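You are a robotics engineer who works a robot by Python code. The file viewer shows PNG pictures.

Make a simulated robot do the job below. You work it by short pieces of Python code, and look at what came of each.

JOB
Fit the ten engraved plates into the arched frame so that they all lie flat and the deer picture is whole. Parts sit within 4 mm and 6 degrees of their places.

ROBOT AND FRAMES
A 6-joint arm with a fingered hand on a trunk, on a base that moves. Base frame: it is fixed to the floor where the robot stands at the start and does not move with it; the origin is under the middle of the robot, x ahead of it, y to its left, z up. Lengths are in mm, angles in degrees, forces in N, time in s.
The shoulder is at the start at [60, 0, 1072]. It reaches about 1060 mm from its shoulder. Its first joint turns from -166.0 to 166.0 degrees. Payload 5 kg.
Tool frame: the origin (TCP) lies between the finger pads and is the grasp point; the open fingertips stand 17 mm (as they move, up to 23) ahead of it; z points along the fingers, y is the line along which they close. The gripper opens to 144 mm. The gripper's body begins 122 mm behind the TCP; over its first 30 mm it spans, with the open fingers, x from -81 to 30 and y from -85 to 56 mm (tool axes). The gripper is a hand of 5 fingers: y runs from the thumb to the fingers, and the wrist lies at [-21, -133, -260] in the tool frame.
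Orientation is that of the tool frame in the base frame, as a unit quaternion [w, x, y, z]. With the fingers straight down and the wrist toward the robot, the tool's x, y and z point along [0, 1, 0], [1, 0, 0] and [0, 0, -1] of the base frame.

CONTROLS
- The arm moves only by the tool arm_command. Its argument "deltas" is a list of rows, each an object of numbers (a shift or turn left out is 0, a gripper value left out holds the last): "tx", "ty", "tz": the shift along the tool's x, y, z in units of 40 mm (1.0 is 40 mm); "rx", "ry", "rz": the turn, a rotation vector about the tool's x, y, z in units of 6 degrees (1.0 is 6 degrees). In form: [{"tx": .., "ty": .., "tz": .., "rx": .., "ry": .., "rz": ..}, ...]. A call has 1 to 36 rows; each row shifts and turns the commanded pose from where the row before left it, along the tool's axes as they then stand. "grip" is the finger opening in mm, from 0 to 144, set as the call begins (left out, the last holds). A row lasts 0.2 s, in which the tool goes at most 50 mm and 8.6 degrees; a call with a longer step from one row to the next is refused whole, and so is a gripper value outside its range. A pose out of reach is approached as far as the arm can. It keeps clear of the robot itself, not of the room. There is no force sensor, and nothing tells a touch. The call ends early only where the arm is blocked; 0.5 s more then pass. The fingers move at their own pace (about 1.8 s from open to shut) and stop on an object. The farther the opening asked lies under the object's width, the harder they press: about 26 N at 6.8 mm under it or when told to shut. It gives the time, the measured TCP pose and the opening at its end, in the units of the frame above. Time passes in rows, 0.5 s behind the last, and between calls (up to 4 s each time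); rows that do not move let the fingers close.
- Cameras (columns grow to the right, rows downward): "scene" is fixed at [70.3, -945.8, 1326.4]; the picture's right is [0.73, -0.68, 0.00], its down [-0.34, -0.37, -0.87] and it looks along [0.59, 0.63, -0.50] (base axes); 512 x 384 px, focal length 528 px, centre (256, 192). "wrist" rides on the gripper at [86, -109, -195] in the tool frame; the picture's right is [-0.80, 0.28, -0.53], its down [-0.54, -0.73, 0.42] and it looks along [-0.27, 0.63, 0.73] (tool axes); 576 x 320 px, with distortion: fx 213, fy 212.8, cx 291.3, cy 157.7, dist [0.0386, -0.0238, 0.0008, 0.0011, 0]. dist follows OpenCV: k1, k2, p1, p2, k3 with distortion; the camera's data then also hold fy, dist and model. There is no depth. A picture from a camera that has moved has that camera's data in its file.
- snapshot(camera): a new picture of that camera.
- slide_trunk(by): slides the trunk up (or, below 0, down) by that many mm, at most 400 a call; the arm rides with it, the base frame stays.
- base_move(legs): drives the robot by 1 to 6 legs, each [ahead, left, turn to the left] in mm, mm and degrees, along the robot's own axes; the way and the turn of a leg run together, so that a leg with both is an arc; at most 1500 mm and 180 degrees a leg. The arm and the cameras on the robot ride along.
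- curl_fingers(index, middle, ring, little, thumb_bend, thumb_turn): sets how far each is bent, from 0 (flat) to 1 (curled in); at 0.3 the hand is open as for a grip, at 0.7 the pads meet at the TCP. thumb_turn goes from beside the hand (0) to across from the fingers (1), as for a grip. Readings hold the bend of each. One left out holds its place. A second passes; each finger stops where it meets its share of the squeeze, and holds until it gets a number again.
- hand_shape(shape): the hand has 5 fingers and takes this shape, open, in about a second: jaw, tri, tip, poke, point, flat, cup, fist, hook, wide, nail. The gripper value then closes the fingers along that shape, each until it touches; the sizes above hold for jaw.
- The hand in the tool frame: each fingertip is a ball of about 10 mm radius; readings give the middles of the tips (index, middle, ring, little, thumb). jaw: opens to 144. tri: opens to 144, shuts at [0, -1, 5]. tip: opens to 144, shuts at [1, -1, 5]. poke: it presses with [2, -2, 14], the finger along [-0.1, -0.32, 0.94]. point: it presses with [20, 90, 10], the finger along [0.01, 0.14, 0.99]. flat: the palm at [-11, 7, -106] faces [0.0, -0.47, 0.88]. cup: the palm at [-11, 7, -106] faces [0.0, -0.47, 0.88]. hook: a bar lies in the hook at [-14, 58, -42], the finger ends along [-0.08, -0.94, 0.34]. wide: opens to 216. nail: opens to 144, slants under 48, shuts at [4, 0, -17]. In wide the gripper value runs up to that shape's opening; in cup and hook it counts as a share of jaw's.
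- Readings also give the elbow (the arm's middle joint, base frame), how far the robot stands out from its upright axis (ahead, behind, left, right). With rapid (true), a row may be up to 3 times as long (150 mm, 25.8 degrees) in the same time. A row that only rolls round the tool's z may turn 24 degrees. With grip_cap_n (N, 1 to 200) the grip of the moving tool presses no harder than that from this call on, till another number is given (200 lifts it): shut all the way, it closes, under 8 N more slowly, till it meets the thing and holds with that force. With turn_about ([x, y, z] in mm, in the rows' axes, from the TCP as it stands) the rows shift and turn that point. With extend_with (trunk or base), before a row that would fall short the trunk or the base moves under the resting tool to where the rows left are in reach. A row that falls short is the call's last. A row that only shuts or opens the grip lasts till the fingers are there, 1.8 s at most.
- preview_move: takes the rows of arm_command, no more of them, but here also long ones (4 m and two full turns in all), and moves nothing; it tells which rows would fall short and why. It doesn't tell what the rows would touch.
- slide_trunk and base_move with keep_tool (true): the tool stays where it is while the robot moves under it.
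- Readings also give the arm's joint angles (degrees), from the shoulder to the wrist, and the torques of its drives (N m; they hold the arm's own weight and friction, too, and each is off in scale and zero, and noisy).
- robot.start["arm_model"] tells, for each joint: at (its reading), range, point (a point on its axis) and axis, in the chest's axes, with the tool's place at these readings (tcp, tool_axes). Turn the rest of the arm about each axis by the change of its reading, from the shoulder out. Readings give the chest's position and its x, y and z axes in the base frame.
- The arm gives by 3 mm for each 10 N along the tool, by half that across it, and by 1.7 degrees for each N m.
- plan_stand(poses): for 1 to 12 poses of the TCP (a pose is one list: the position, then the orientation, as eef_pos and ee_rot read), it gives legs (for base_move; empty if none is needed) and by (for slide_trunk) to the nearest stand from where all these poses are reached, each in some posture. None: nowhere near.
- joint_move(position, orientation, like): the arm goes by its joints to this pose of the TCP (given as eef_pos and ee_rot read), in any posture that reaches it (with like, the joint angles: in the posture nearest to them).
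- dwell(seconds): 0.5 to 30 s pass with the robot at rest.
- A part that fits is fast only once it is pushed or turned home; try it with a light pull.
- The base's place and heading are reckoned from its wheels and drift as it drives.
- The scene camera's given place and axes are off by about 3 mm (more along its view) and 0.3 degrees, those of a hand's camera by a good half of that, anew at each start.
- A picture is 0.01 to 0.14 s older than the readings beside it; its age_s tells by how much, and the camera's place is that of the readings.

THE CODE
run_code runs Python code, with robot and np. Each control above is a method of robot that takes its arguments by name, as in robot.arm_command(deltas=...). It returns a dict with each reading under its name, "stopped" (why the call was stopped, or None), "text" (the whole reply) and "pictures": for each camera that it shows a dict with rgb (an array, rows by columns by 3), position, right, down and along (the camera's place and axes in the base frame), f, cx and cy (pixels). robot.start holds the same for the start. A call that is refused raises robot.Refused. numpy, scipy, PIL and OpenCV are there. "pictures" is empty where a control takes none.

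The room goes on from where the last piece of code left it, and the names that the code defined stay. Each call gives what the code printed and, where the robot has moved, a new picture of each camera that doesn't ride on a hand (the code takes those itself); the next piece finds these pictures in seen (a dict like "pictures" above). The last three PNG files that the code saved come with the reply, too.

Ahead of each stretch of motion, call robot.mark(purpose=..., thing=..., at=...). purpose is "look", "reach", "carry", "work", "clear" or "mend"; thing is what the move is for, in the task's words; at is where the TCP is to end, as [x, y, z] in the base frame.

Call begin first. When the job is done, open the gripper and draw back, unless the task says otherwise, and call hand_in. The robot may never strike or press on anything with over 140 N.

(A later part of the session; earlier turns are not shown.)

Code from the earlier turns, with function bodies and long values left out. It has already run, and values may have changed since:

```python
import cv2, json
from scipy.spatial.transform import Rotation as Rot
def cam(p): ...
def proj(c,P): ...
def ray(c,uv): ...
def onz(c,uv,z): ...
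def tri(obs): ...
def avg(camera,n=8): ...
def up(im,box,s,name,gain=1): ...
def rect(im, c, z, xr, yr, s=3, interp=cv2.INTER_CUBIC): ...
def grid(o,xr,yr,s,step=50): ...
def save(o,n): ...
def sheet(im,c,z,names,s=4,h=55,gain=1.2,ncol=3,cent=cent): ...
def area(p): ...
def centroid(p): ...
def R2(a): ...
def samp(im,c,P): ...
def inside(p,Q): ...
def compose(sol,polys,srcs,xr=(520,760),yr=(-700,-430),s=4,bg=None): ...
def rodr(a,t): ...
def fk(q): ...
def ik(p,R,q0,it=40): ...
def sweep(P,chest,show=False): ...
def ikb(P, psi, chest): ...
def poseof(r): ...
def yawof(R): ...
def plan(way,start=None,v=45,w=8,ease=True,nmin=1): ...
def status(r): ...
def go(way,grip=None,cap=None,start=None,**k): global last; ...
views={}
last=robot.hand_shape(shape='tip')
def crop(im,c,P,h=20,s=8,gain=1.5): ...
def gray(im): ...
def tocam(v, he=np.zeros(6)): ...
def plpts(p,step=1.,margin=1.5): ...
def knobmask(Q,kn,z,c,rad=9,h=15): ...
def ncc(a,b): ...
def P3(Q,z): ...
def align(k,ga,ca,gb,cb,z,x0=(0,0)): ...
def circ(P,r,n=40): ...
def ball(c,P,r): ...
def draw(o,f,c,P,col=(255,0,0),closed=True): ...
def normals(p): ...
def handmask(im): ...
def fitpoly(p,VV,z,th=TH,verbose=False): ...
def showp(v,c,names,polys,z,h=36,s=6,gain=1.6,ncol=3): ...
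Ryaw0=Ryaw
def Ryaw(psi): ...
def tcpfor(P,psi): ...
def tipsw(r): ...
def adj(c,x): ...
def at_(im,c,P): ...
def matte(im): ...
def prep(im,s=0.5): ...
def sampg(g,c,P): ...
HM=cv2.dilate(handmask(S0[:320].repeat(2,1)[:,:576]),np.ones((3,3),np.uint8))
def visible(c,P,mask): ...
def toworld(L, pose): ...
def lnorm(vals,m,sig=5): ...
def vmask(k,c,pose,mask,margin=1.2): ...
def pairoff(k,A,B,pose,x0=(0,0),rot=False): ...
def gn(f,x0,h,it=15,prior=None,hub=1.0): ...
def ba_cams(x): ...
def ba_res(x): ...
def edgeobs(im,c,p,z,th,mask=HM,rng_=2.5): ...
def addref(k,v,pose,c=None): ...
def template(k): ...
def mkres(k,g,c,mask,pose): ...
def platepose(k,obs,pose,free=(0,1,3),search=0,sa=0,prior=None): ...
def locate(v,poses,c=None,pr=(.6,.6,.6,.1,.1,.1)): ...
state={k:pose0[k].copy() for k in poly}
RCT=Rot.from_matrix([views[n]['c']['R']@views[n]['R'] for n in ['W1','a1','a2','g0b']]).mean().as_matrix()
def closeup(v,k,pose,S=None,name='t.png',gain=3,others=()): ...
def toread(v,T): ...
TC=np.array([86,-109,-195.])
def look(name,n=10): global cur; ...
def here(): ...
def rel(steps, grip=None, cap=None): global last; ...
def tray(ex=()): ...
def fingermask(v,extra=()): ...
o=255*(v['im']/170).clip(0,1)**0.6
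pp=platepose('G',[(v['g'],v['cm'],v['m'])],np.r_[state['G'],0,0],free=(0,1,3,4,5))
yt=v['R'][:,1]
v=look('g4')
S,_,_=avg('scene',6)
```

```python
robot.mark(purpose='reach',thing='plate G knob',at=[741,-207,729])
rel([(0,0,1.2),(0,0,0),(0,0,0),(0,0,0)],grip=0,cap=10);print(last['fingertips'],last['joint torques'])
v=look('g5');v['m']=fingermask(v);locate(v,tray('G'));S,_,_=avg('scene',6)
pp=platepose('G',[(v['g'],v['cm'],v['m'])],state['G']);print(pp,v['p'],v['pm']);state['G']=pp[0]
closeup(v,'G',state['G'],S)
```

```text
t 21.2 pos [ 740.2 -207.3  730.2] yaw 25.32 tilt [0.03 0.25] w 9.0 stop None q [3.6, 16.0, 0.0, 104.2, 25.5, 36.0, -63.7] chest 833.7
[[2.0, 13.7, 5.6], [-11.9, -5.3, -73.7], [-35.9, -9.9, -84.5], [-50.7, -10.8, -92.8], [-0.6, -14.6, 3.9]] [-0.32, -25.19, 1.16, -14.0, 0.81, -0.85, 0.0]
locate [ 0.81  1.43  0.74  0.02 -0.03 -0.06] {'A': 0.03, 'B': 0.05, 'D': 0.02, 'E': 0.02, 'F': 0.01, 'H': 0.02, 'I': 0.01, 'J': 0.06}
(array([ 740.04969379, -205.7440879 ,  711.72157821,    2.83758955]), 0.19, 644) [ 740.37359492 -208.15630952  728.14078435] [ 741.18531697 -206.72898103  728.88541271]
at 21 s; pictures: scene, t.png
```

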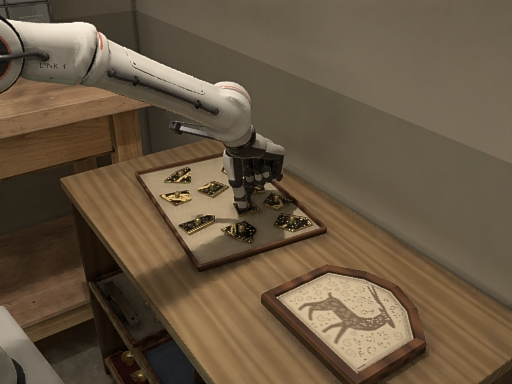

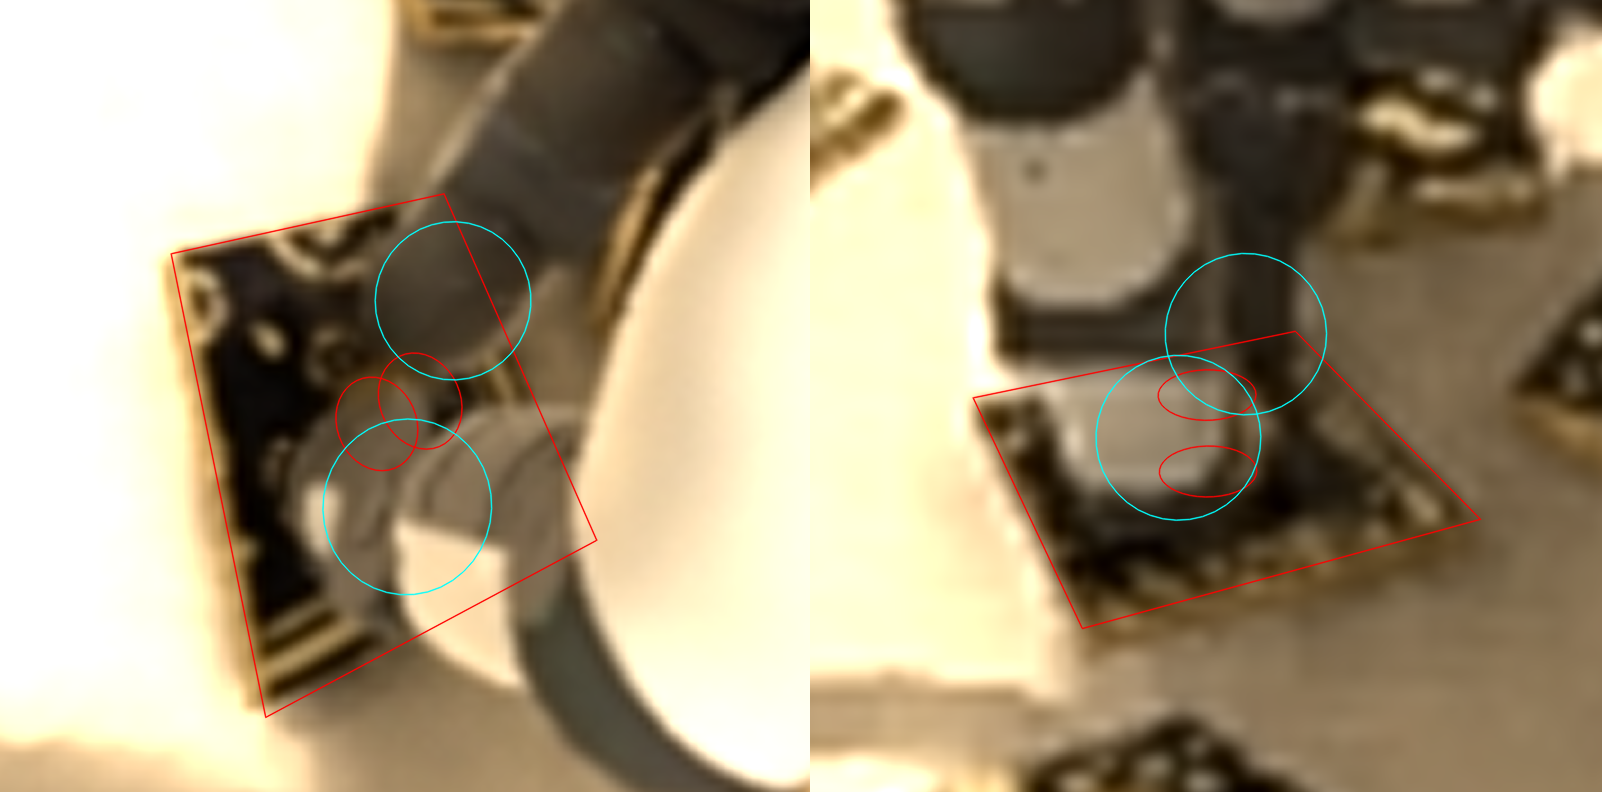

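```python
def posemat(p):
    T=np.eye(4);T[:3,3]=p[:3];T[:3,:3]=(toworld(np.eye(3),p)-np.array(p[:3])).T;return T
def matpose(T):
    n=T[:3,2];ax=np.cross([0,0,1],n);rv=ax/(np.linalg.norm(ax)+1e-12)*np.arcsin(min(1,np.linalg.norm(ax)));Rz=Rot.from_rotvec(-rv).as_matrix()@T[:3,:3]
    return np.r_[T[:3,3],np.degrees(np.arctan2(Rz[1,0],Rz[0,0])),np.degrees(rv[:2])]
def toolmat(v): T=np.eye(4);T[:3,:3]=v['Rm'];T[:3,3]=v['pm'];return T
hold=np.linalg.inv(toolmat(v))@posemat(state['G']);print(np.round(hold,3))
robot.mark(purpose='carry',thing='plate G',at=[575,-635,735])
rel([(0,0,3),(0,0,7),(0,-2,12),(0,-6,10)]);print(last['fingertips'])
v=look('g6');v['m']=fingermask(v);locate(v,tray('G'));S,_,_=avg('scene',6)
pe=matpose(toolmat(v)@hold);print(np.round(pe,2))
print(platepose('G',[(v['g'],v['cm'],v['m'])],pe));print(platepose('G',[(v['g'],v['cm'],v['m'])],pe,free=(0,1,3,4,5)))
closeup(v,'G',pe,S)
a=gray(views['g5']['im']);b=gray(v['im']);up(np.stack([a,b,b],-1)*3,(240,160,330,260),8,'d.png')
```

```text
[[-3.8100e-01  9.2500e-01  2.0000e-03  1.3360e+00]
 [ 9.2500e-01  3.8100e-01  3.0000e-03 -6.5300e-01]
 [ 2.0000e-03  3.0000e-03 -1.0000e+00  1.7165e+01]
 [ 0.0000e+00  0.0000e+00  0.0000e+00  1.0000e+00]]
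t 22.5 pos [ 739.8 -214.9  760.1] yaw 25.32 tilt [0.03 0.25] w 0.0 stop None q [4.4, 14.0, 0.0, 102.0, 21.4, 40.5, -62.0] chest 833.7
[[1.8, 10.4, 6.2], [-11.8, -5.6, -68.3], [-35.7, -10.3, -78.6], [-52.1, -11.0, -88.3], [-0.1, -8.5, 5.3]]
locate [-0.27  0.21  0.09  0.07 -0.03 -0.01] {'A': 0.02, 'B': 0.04, 'D': 0.02, 'E': 0.01, 'F': 0.01, 'H': 0.01, 'I': 0.0, 'J': 0.03}
[ 7.3967e+02 -2.1341e+02  7.4337e+02  2.8700e+00 -1.0000e-02 -4.0000e-02]
(array([ 7.44087111e+02, -2.14856115e+02,  7.43371203e+02,  1.07058112e+01,
       -6.78854431e-03, -3.57099073e-02]), 1.23, 576)
(array([ 740.47390034, -214.94318313,  743.37120317,    4.70857169,
         -1.99702531,   23.60256693]), 1.2, 567)
at 22 s; pictures: scene, t.png, d.png
```

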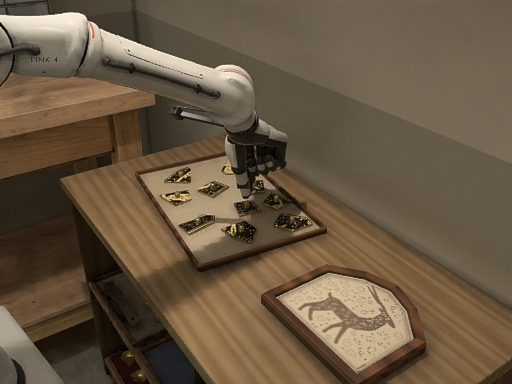

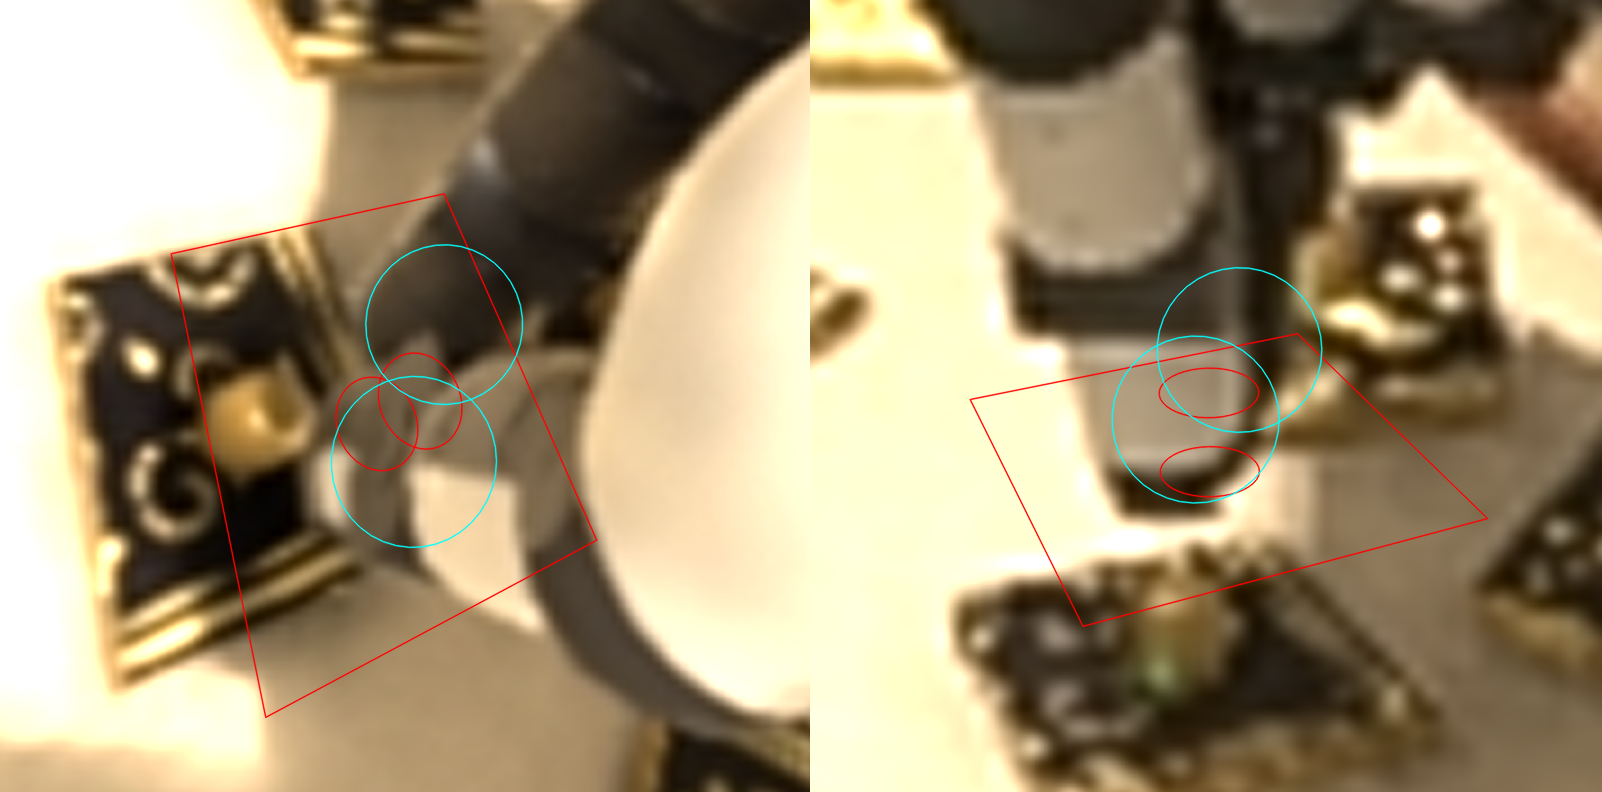

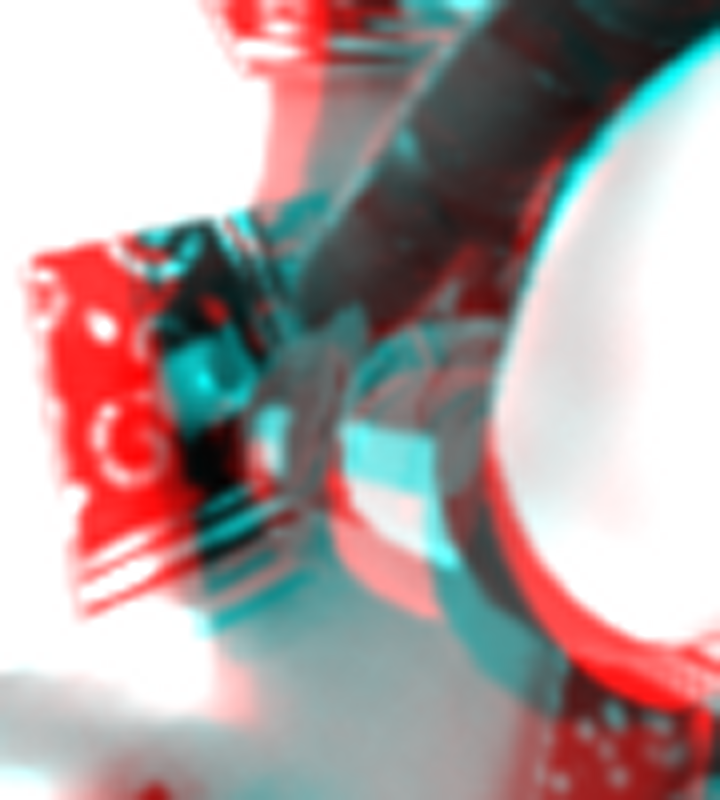

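```python
pp=platepose('G',[(v['g'],v['cm'],v['m'])],state['G'],search=4.5,sa=6);print(pp);state['G']=pp[0]
robot.mark(purpose='mend',thing='plate G knob (slipped from the pinch)',at=[741,-208,745])
last=robot.hand_shape(shape='nail');print(last['width'],last['fingertips'])
GP=np.array([3.0,0,0])
go([toread(v,tcpfor([*state['G'][:2],748],25))],grip=22,start=(v['p'],v['R']),v=3,ease=False,nmin=7);print(last['fingertips'],last['bend'])
v=look('g7');v['m']=fingermask(v);locate(v,tray('G'));S,_,_=avg('scene',6)
print(platepose('G',[(v['g'],v['cm'],v['m'])],state['G']),v['pm'])
closeup(v,'G',state['G'],S)
```

```text
(array([ 740.85951736, -205.94399934,  711.72157821,    2.63871775]), 0.17, 1372)
131.3 [[0.3, 75.4, 5.4], [-12.2, -4.9, -67.5], [-35.7, -10.3, -78.6], [-52.1, -11.0, -88.3], [0.0, -80.7, 3.2]]
t 25.5 pos [ 742.1 -208.9  747.9] yaw 24.81 tilt [-0.13  0.22] w 31.5 stop None q [3.6, 14.8, 0.0, 102.9, 22.4, 38.2, -61.0] chest 833.7
[[2.8, 22.9, -16.2], [-12.2, -4.9, -67.5], [-35.7, -10.3, -78.6], [-52.1, -11.0, -88.3], [2.4, -27.9, -18.2]] [0.72, 0.93, 0.95, 0.96, 0.48, 1.0]
locate [ 1.29  0.08  0.63  0.03 -0.08 -0.06] {'A': 0.02, 'B': 0.05, 'D': 0.42, 'E': 0.02, 'F': 0.01, 'H': 0.02, 'I': 0.01, 'J': 0.05}
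(array([ 740.99824578, -205.89486391,  711.72157821,    2.79010546]), 0.15, 1297) [ 741.97251276 -208.35528543  747.39894311]
at 26 s; pictures: scene, t.png
```

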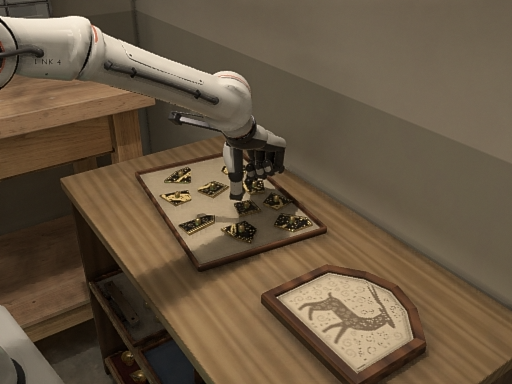

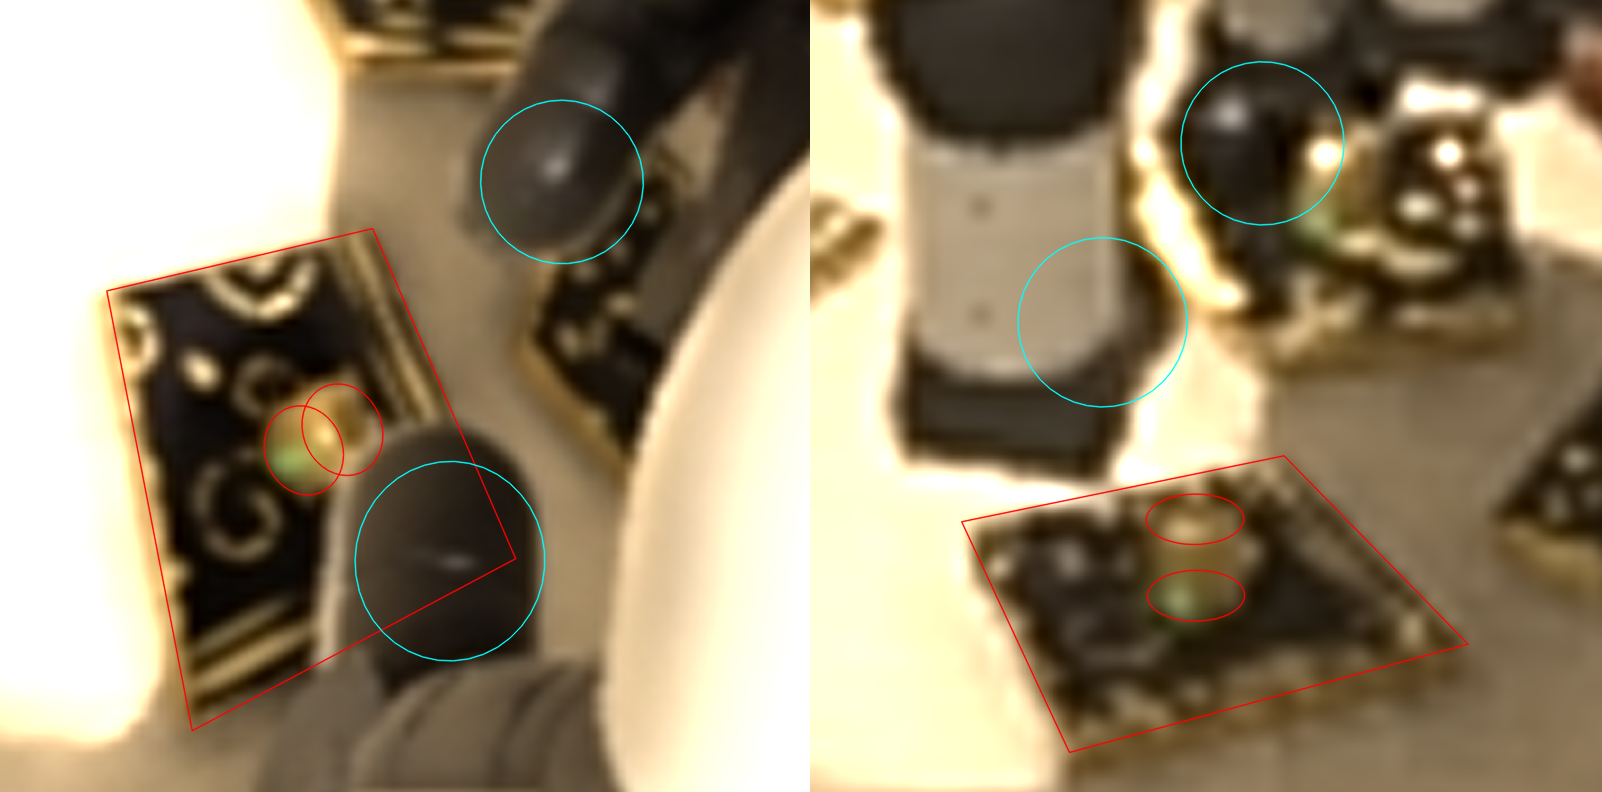

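```python
state['G']=platepose('G',[(v['g'],v['cm'],v['m'])],state['G'])[0]
def fingermask(v):
    m=HM.copy();m[150:262,255:300]=0;c=v['c'];R=v['R'];p=v['p']
    def hull(Ps,r):
        U=np.vstack([proj(c,ball(c,p+R@P,r)) for P in Ps]);cv2.fillConvexPoly(m,cv2.convexHull(np.round(U).astype(np.int32)),1)
    ti,tt=v['tips'][0],v['tips'][4]
    hull([ti+[1,-2,2],ti+[2,14,-20],ti+[6,22,-50]],12);hull([tt+[1,4,1],tt+[1,-16,-5]],12.5);hull([tt+[1,-22,-3],tt+[1,-26,-40]],15.5)
    cv2.fillPoly(m,[np.array([(300,222),(304,200),(310,180),(330,160),(350,320),(285,300),(280,255)],np.int32)],1)
    return m
GP=np.array([3.4,-1.0,0])
T=tcpfor([*state['G'][:2],707.5],25);d=np.array(T[:3])-v['pm'];print(d)
robot.mark(purpose='reach',thing='plate G knob',at=[round(float(a)) for a in T[:3]])
rel([(d[0]*.5,d[1]*.5,-7),(d[0]*.5,d[1]*.5,-12),(0,0,-10),(0,0,-6),(0,0,-3),(0,0,d[2]+38)]);print(last['fingertips'],last['joint torques'])
v=look('g8');v['m']=fingermask(v);locate(v,tray('G'));S,_,_=avg('scene',6)
print(platepose('G',[(v['g'],v['cm'],v['m'])],state['G']),v['pm'])
closeup(v,'G',state['G'],S);o=255*(v['im']/170).clip(0,1)**0.6;o[...,2]+=v['m']*30;up(o,(150,100,420,320),4,'m.png')
```

```text
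[  1.3689429   -0.19840669 -39.89894311]
t 27.3 pos [ 741.9 -208.2  706.1] yaw 24.81 tilt [-0.13  0.22] w 22.2 stop None q [3.7, 17.8, 0.0, 105.2, 28.7, 33.3, -65.5] chest 833.7
[[3.9, 20.4, -16.4], [-12.7, -5.4, -67.1], [-35.7, -10.3, -78.6], [-51.2, -11.3, -88.3], [2.8, -22.4, -18.4]] [0.05, -27.82, 0.92, -14.01, 0.93, -0.76, 0.03]
locate [ 1.36  2.02  0.08  0.05 -0.    0.  ] {'A': 0.03, 'B': 0.07, 'D': 0.11, 'E': 0.02, 'F': 0.01, 'H': 0.05, 'I': 0.01, 'J': 0.1}
(array([ 740.76259162, -205.90877779,  711.72157821,    2.19150809]), 0.2, 621) [ 742.85918853 -208.67986019  706.27212809]
at 27 s; pictures: scene, t.png, m.png
```

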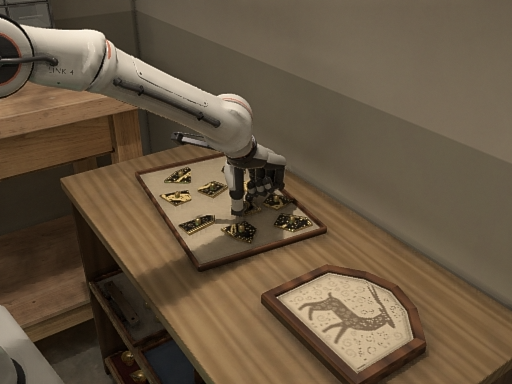

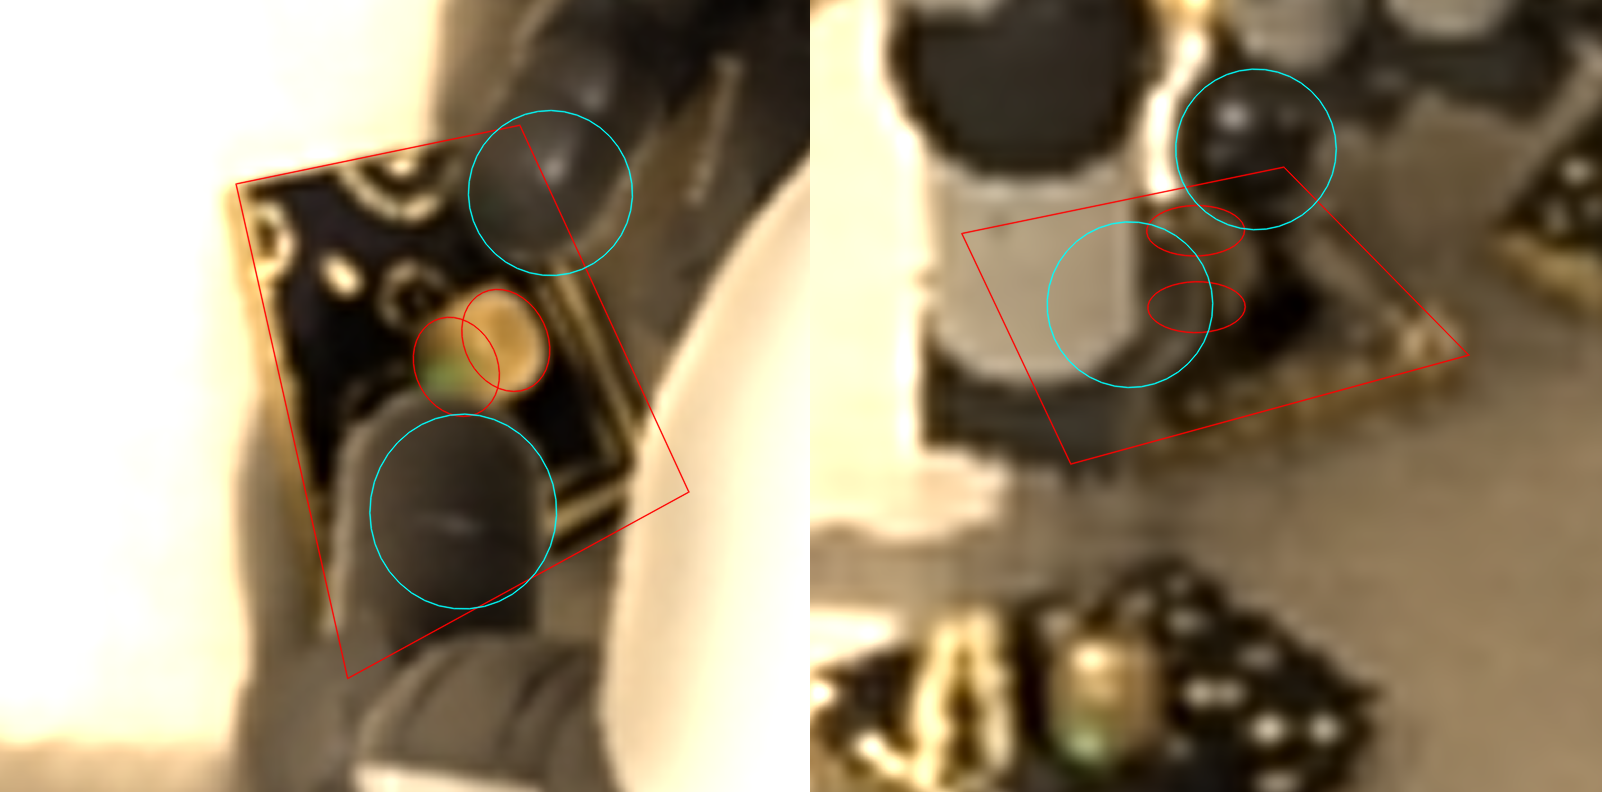

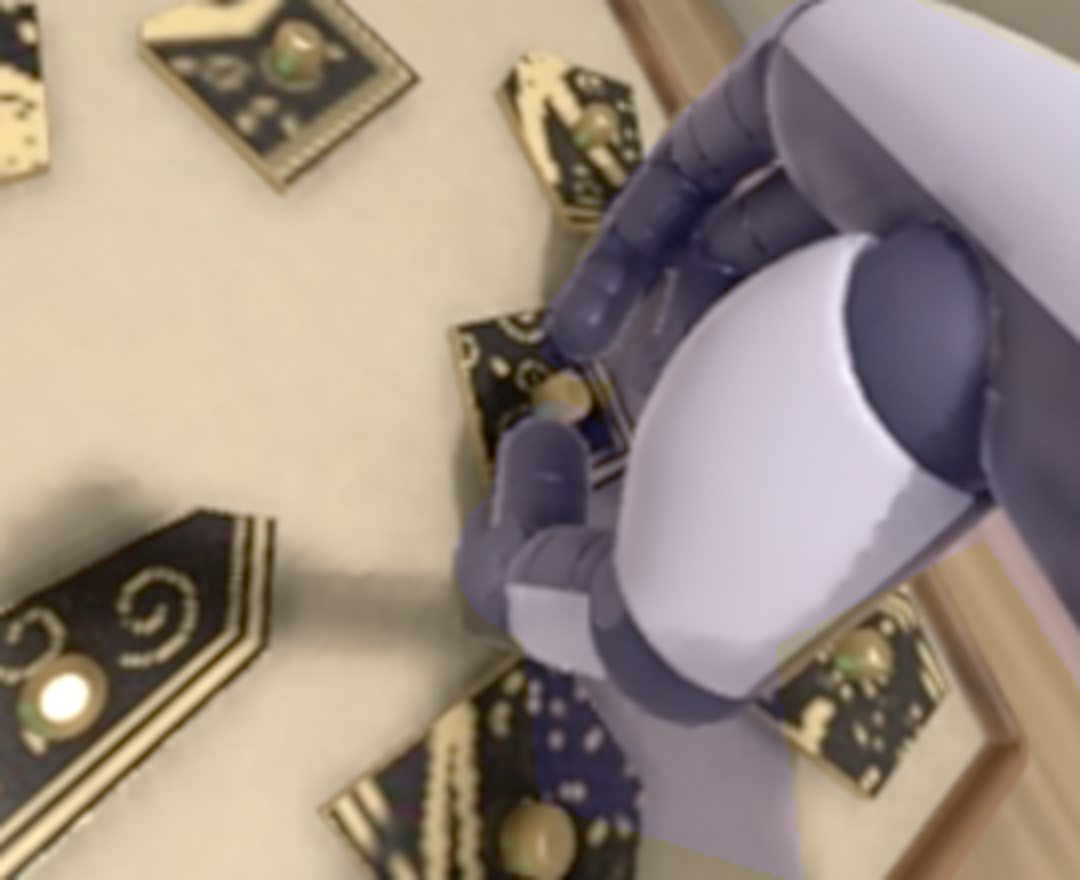

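```python
rel([(0,0.3,-1.2),(0,0,-1.0)]);print(last['fingertips'],last['joint torques'])
v=look('g9',6);v['m']=fingermask(v);locate(v,tray('G'));print(v['pm'])
rel([(0,0,0)],grip=0,cap=8);print(last['fingertips'],last['joint torques'])
v=look('g10');v['m']=fingermask(v);locate(v,tray('G'));S,_,_=avg('scene',6)
pp=platepose('G',[(v['g'],v['cm'],v['m'])],state['G']);print(pp,v['pm']);print(platepose('G',[(v['g'],v['cm'],v['m'])],np.r_[state['G'],0,0],free=(0,1,3,4,5)))
closeup(v,'G',pp[0],S)
```

```text
t 28.0 pos [ 741.9 -207.8  705.6] yaw 24.81 tilt [-0.13  0.22] w 22.4 stop None q [3.6, 17.8, 0.0, 105.2, 28.9, 33.1, -65.6] chest 833.7
[[3.9, 20.4, -16.4], [-12.7, -5.4, -67.1], [-35.7, -10.3, -78.6], [-51.2, -11.3, -88.3], [2.8, -22.4, -18.4]] [0.22, -26.76, 0.51, -13.35, 0.91, -0.91, -0.04]
locate [-0.06  1.3   1.2  -0.02 -0.07 -0.08] {'A': 0.02, 'B': 0.07, 'D': 0.19, 'E': 0.02, 'F': 0.01, 'H': 0.02, 'I': 0.01, 'J': 0.08}
[ 742.8970349  -208.27083565  705.6716776 ]
t 29.5 pos [ 741.  -208.6  706.5] yaw 24.81 tilt [-0.13  0.22] w 8.0 stop None q [3.6, 17.8, 0.0, 105.3, 28.9, 33.1, -65.6] chest 833.7
[[5.2, 12.6, -16.0], [-11.9, -5.6, -75.5], [-34.6, -10.1, -85.3], [-50.7, -10.2, -93.9], [3.4, -15.5, -18.8]] [0.19, -27.54, 0.94, -14.41, 0.71, -0.67, 0.06]
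locate [ 0.    1.27  1.06 -0.03 -0.07 -0.08] {'A': 0.02, 'B': 0.06, 'D': 0.1, 'E': 0.02, 'F': 0.01, 'H': 0.02, 'I': 0.01, 'J': 0.08}
(array([ 740.255713  , -206.12165719,  711.72157821,    2.45018564]), 0.16, 477) [ 742.85161369 -208.44980707  705.17456259]
(array([ 740.3590658 , -206.17616635,  711.72157821,    1.23027219,
         -2.25203687,    1.2932156 ]), 0.15, 479)
at 30 s; pictures: scene, t.png
```

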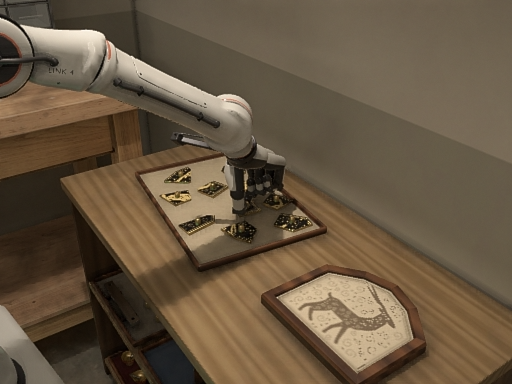

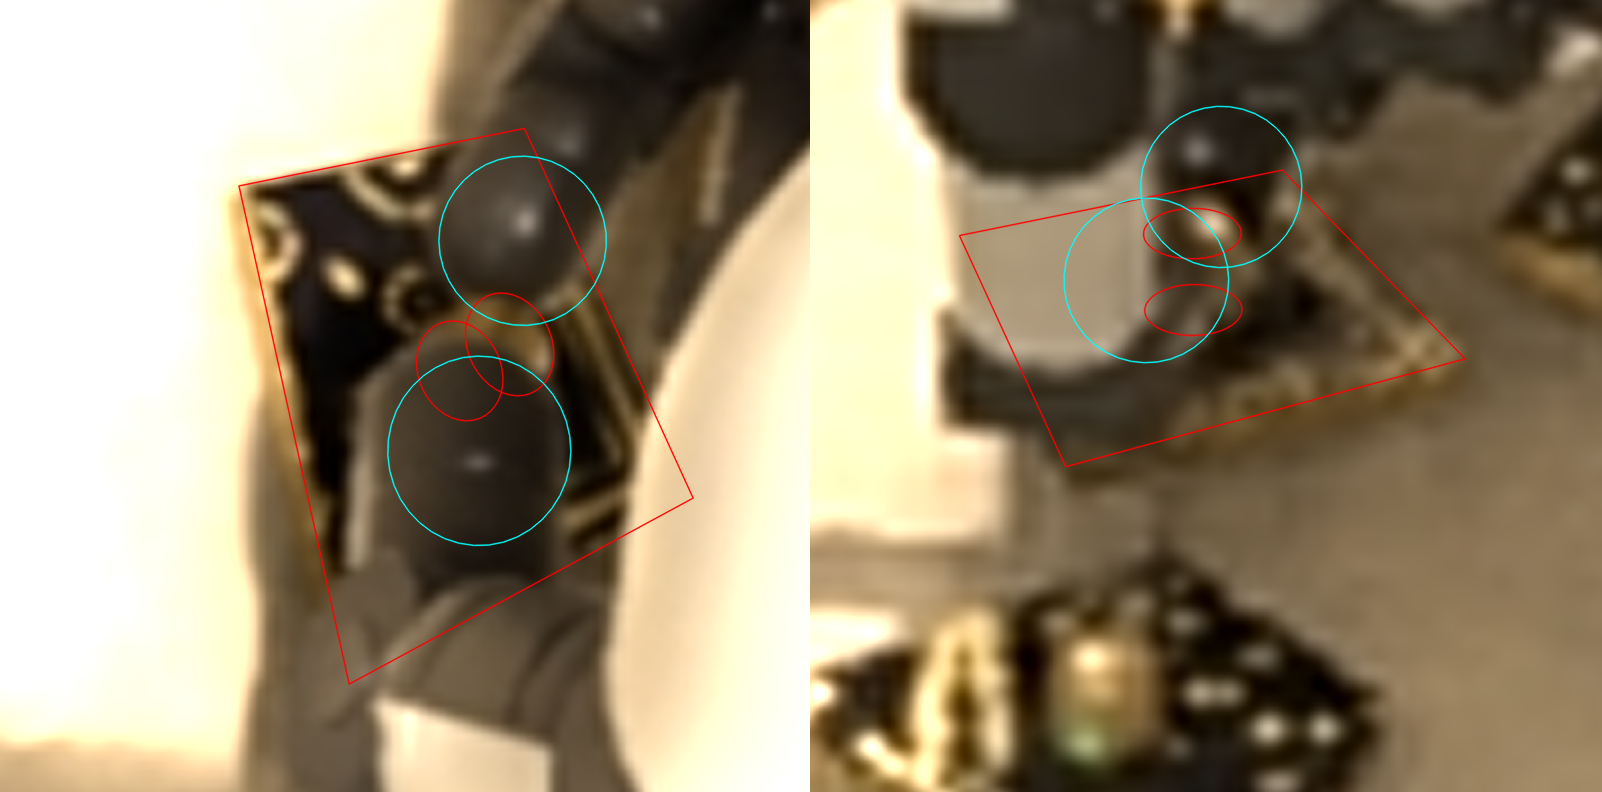

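```python
state['G']=pp[0];hold=np.linalg.inv(toolmat(v))@posemat(state['G']);print(np.round(hold[:3,3],2))
robot.mark(purpose='carry',thing='plate G',at=[575,-635,715])
rel([(0,0,3),(0,0,6),(0,0,8),(0,0,8)]);print(last['fingertips'],last['joint torques'])
v=look('g11');v['m']=fingermask(v);locate(v,tray('G'));S,_,_=avg('scene',6)
pe=matpose(toolmat(v)@hold);print(np.round(pe,2))
print(platepose('G',[(v['g'],v['cm'],v['m'])],pe));print(platepose('G',[(v['g'],v['cm'],v['m'])],pe,free=(0,1,3,4,5)))
closeup(v,'G',pe,S)
```

```text
[ 3.22 -1.38 -6.54]
t 30.8 pos [ 742.4 -208.2  729.3] yaw 24.65 tilt [-0.03  0.16] w 0.0 stop None q [3.6, 16.1, 0.0, 103.8, 24.9, 36.0, -62.7] chest 833.7
[[6.0, 9.5, -14.7], [-11.8, -6.0, -67.2], [-36.2, -10.3, -79.4], [-51.3, -11.5, -88.6], [4.1, -8.6, -18.9]] [-0.83, -26.78, 0.06, -15.2, 0.86, -0.79, 0.03]
locate [-0.54 -0.16 -0.   -0.02 -0.06  0.06] {'A': 0.02, 'B': 0.05, 'D': 0.05, 'E': 0.02, 'F': 0.01, 'H': 0.02, 'I': 0.01, 'J': 0.06}
[ 7.4054e+02 -2.0614e+02  7.3623e+02  2.4300e+00  0.0000e+00 -2.0000e-02]
(array([ 7.37786952e+02, -2.10065113e+02,  7.36233271e+02, -1.24117354e+01,
        4.08429384e-03, -2.10290460e-02]), 1.26, 347)
(array([ 740.98296773, -207.62805679,  736.23327109,   -5.51188001,
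        -14.86117398,    8.44143598]), 1.29, 371)
at 31 s; pictures: scene, t.png
```

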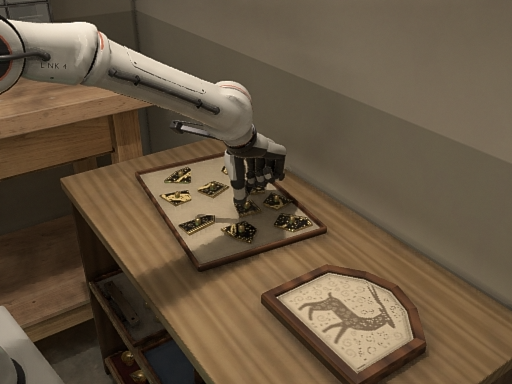

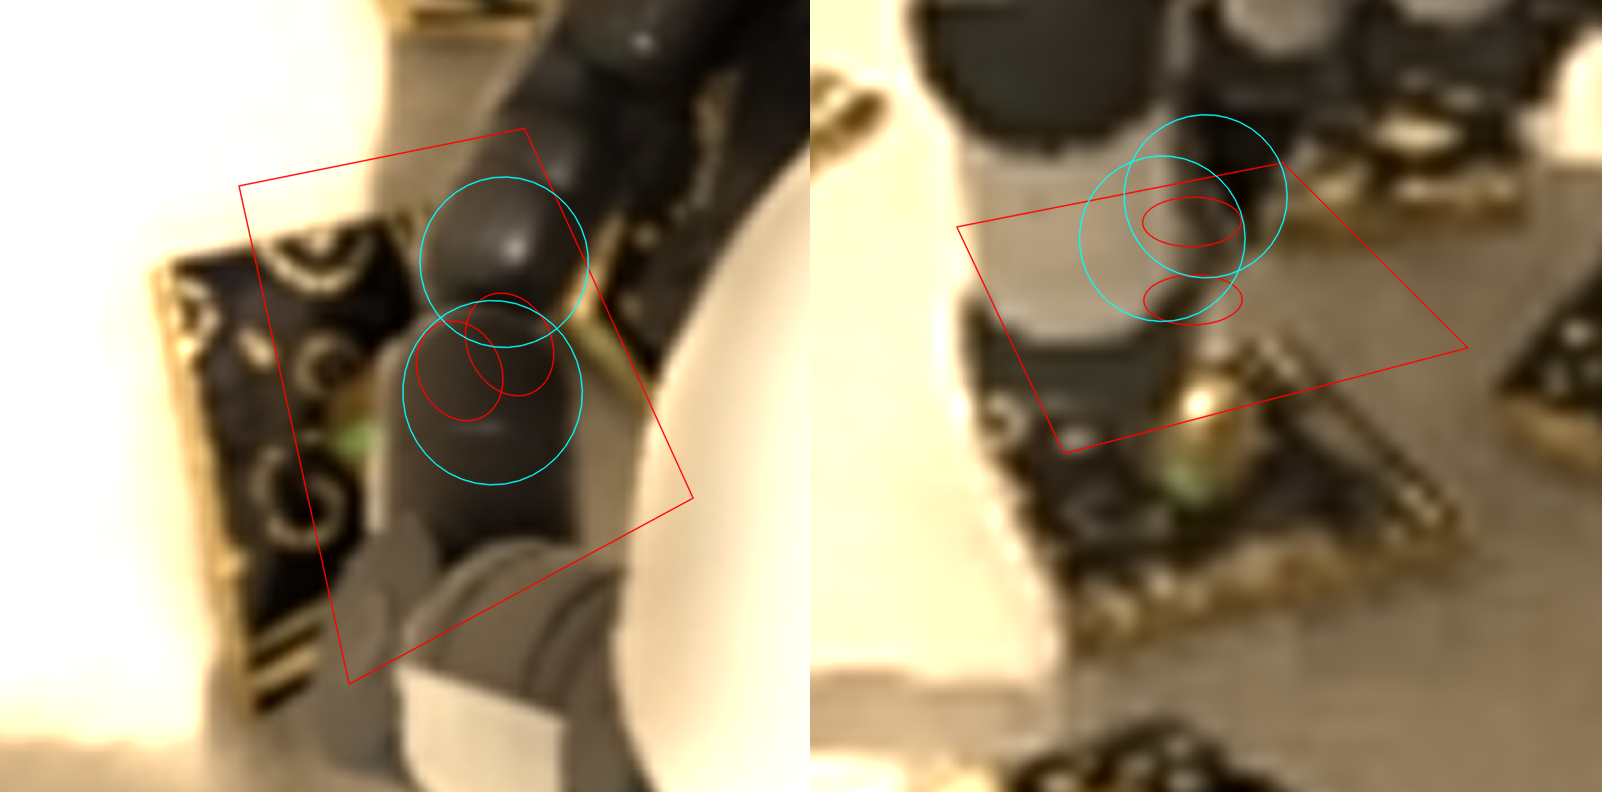

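```python
pp=platepose('G',[(v['g'],v['cm'],v['m'])],state['G']);print(pp);state['G']=pp[0]
GP=np.array([4.0,-1.2,0])
T=tcpfor([*state['G'][:2],705],25);d=np.array(T[:3])-v['pm'];print(d)
robot.mark(purpose='mend',thing='plate G knob (grip lower)',at=[round(float(a)) for a in T[:3]])
rel([(0,0,0),(d[0]*.5,d[1]*.5,-2),(d[0]*.5,d[1]*.5,-6),(0,0,-8),(0,0,-6),(0,0,d[2]+22)],grip=21);zc=705
for i in range(4):
    v=look('g12_%d'%i,6);v['m']=fingermask(v);locate(v,tray('G'))
    print('cmd',zc,np.round(v['pm'],2),last['joint torques'],np.array(last['fingertips'])[[0,4]].tolist(),np.round(platepose('G',[(v['g'],v['cm'],v['m'])],state['G'])[0],2))
    if v['pm'][2]-zc>2.2 or i==3:break
    rel([(0,0,-2.2)]);zc-=2.2
S,_,_=avg('scene',6);closeup(v,'G',state['G'],S)
```

```text
(array([ 740.54938728, -207.48110094,  711.72157821,    2.82497412]), 0.21, 773)
[  0.19128881  -2.1322075  -24.6870423 ]
t 32.9 pos [ 742.9 -211.6  705.6] yaw 24.75 tilt [-0.07  0.32] w 19.2 stop None q [3.9, 17.9, 0.0, 105.1, 28.9, 33.3, -65.9] chest 833.7
locate [-0.1   1.35  0.66  0.02 -0.05 -0.03] {'A': 0.03, 'B': 0.07, 'D': 0.18, 'E': 0.02, 'F': 0.01, 'H': 0.02, 'I': 0.01, 'J': 0.09}
cmd 705 [ 743.49 -210.52  705.74] [0.37, -26.63, 0.92, -12.88, 0.77, -0.64, -0.09] [[3.8, 20.3, -15.8], [3.0, -22.3, -18.3]] [ 740.28 -207.51  711.72    2.15]
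t 33.5 pos [ 743.6 -210.7  705.6] yaw 24.75 tilt [0.03 0.25] w 21.2 stop None q [3.9, 18.1, 0.0, 105.1, 29.3, 33.2, -66.1] chest 833.8
locate [ 0.61 -0.55  0.84 -0.01 -0.04 -0.12] {'A': 0.03, 'B': 0.07, 'D': 0.23, 'E': 0.02, 'F': 0.01, 'H': 0.02, 'I': 0.01, 'J': 0.09}
cmd 702.8 [ 744.1  -210.04  704.73] [0.15, -26.12, 1.09, -13.19, 0.89, -0.78, -0.13] [[4.0, 20.0, -16.7], [3.0, -22.3, -18.3]] [ 740.44 -207.51  711.72    2.15]
t 34.3 pos [ 743.8 -210.8  705.8] yaw 24.75 tilt [-0.03  0.16] w 20.9 stop None q [3.8, 18.1, 0.0, 105.0, 29.0, 33.1, -65.8] chest 833.8
locate [ 0.34  1.37  1.    0.08 -0.05 -0.05] {'A': 0.03, 'B': 0.07, 'D': 0.16, 'E': 0.02, 'F': 0.01, 'H': 0.02, 'I': 0.01, 'J': 0.1}
cmd 700.5999999999999 [ 744.21 -210.13  704.96] [0.61, -23.02, 1.12, -11.87, 0.46, -0.84, -0.14] [[4.0, 20.0, -16.7], [3.0, -22.3, -18.3]] [ 740.44 -207.56  711.72    1.96]
at 34 s; pictures: scene, t.png
```

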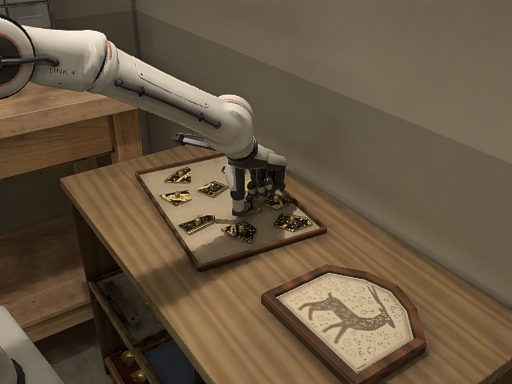

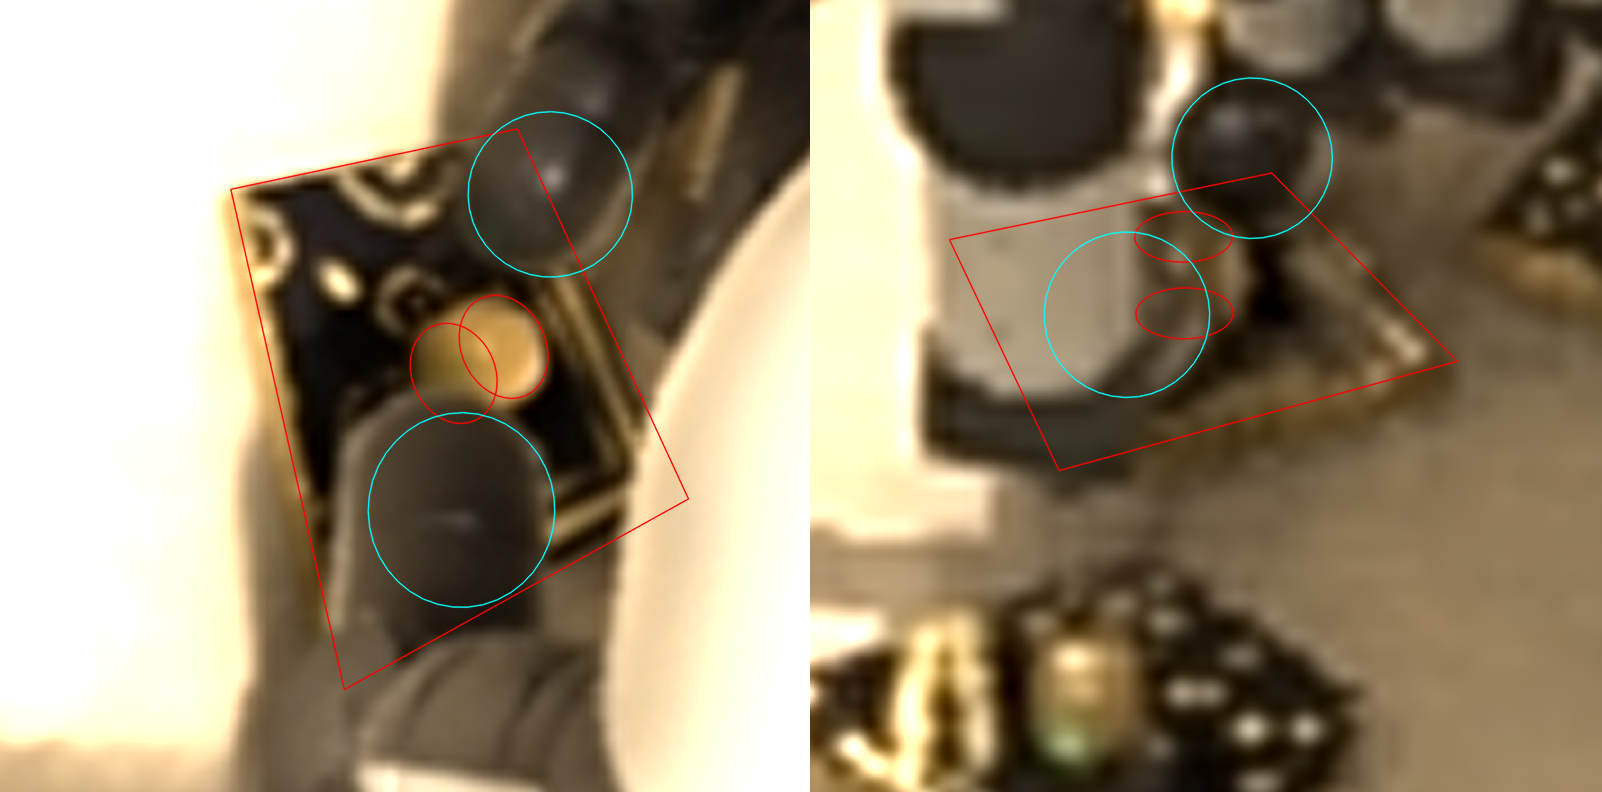

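```python
for n in ['g7','g8','g9','g10','g12_0','g12_1','g12_2']:
    v=views[n];print(n,np.round(np.degrees(Rot.from_matrix(Ryaw0(25).T@v['Rm']).as_rotvec()),2),np.round(v['pm'],2),v['tips'][[0,4]].tolist())
def gam(im): return 255*(im/170).clip(0,1)**0.55
T=[]
for a,b in [('g8','g12_2'),('g12_0','g12_2')]:
    a=gray(gam(views[a]['im']));b=gray(gam(views[b]['im']));T.append(np.stack([a,b,b],-1)[150:280,250:330])
T.append(gam(views['g12_2']['im'])[150:280,250:330]);T.append(gam(views['g10']['im'])[150:280,250:330])
up(np.hstack(T),(0,0,320,130),5,'d.png')
up(gam(S),(205,150,300,240),10,'s.png')
```

```text
g7 [-0.07  0.12  0.25] [ 741.97 -208.36  747.4 ] [[2.8, 22.9, -16.2], [2.4, -27.9, -18.2]]
g8 [-0.02  0.11  0.23] [ 742.86 -208.68  706.27] [[3.9, 20.4, -16.4], [2.8, -22.4, -18.4]]
g9 [-0.08  0.14  0.25] [ 742.9  -208.27  705.67] [[3.9, 20.4, -16.4], [2.8, -22.4, -18.4]]
g10 [-0.05  0.13  0.25] [ 742.85 -208.45  705.17] [[5.2, 12.6, -16.0], [3.4, -15.5, -18.8]]
g12_0 [-0.05  0.14  0.25] [ 743.49 -210.52  705.74] [[3.8, 20.3, -15.8], [3.0, -22.3, -18.3]]
g12_1 [-0.14  0.18  0.26] [ 744.1  -210.04  704.73] [[4.0, 20.0, -16.7], [3.0, -22.3, -18.3]]
g12_2 [-0.1   0.1   0.32] [ 744.21 -210.13  704.96] [[4.0, 20.0, -16.7], [3.0, -22.3, -18.3]]
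at 34 s; pictures: d.png, s.png
```

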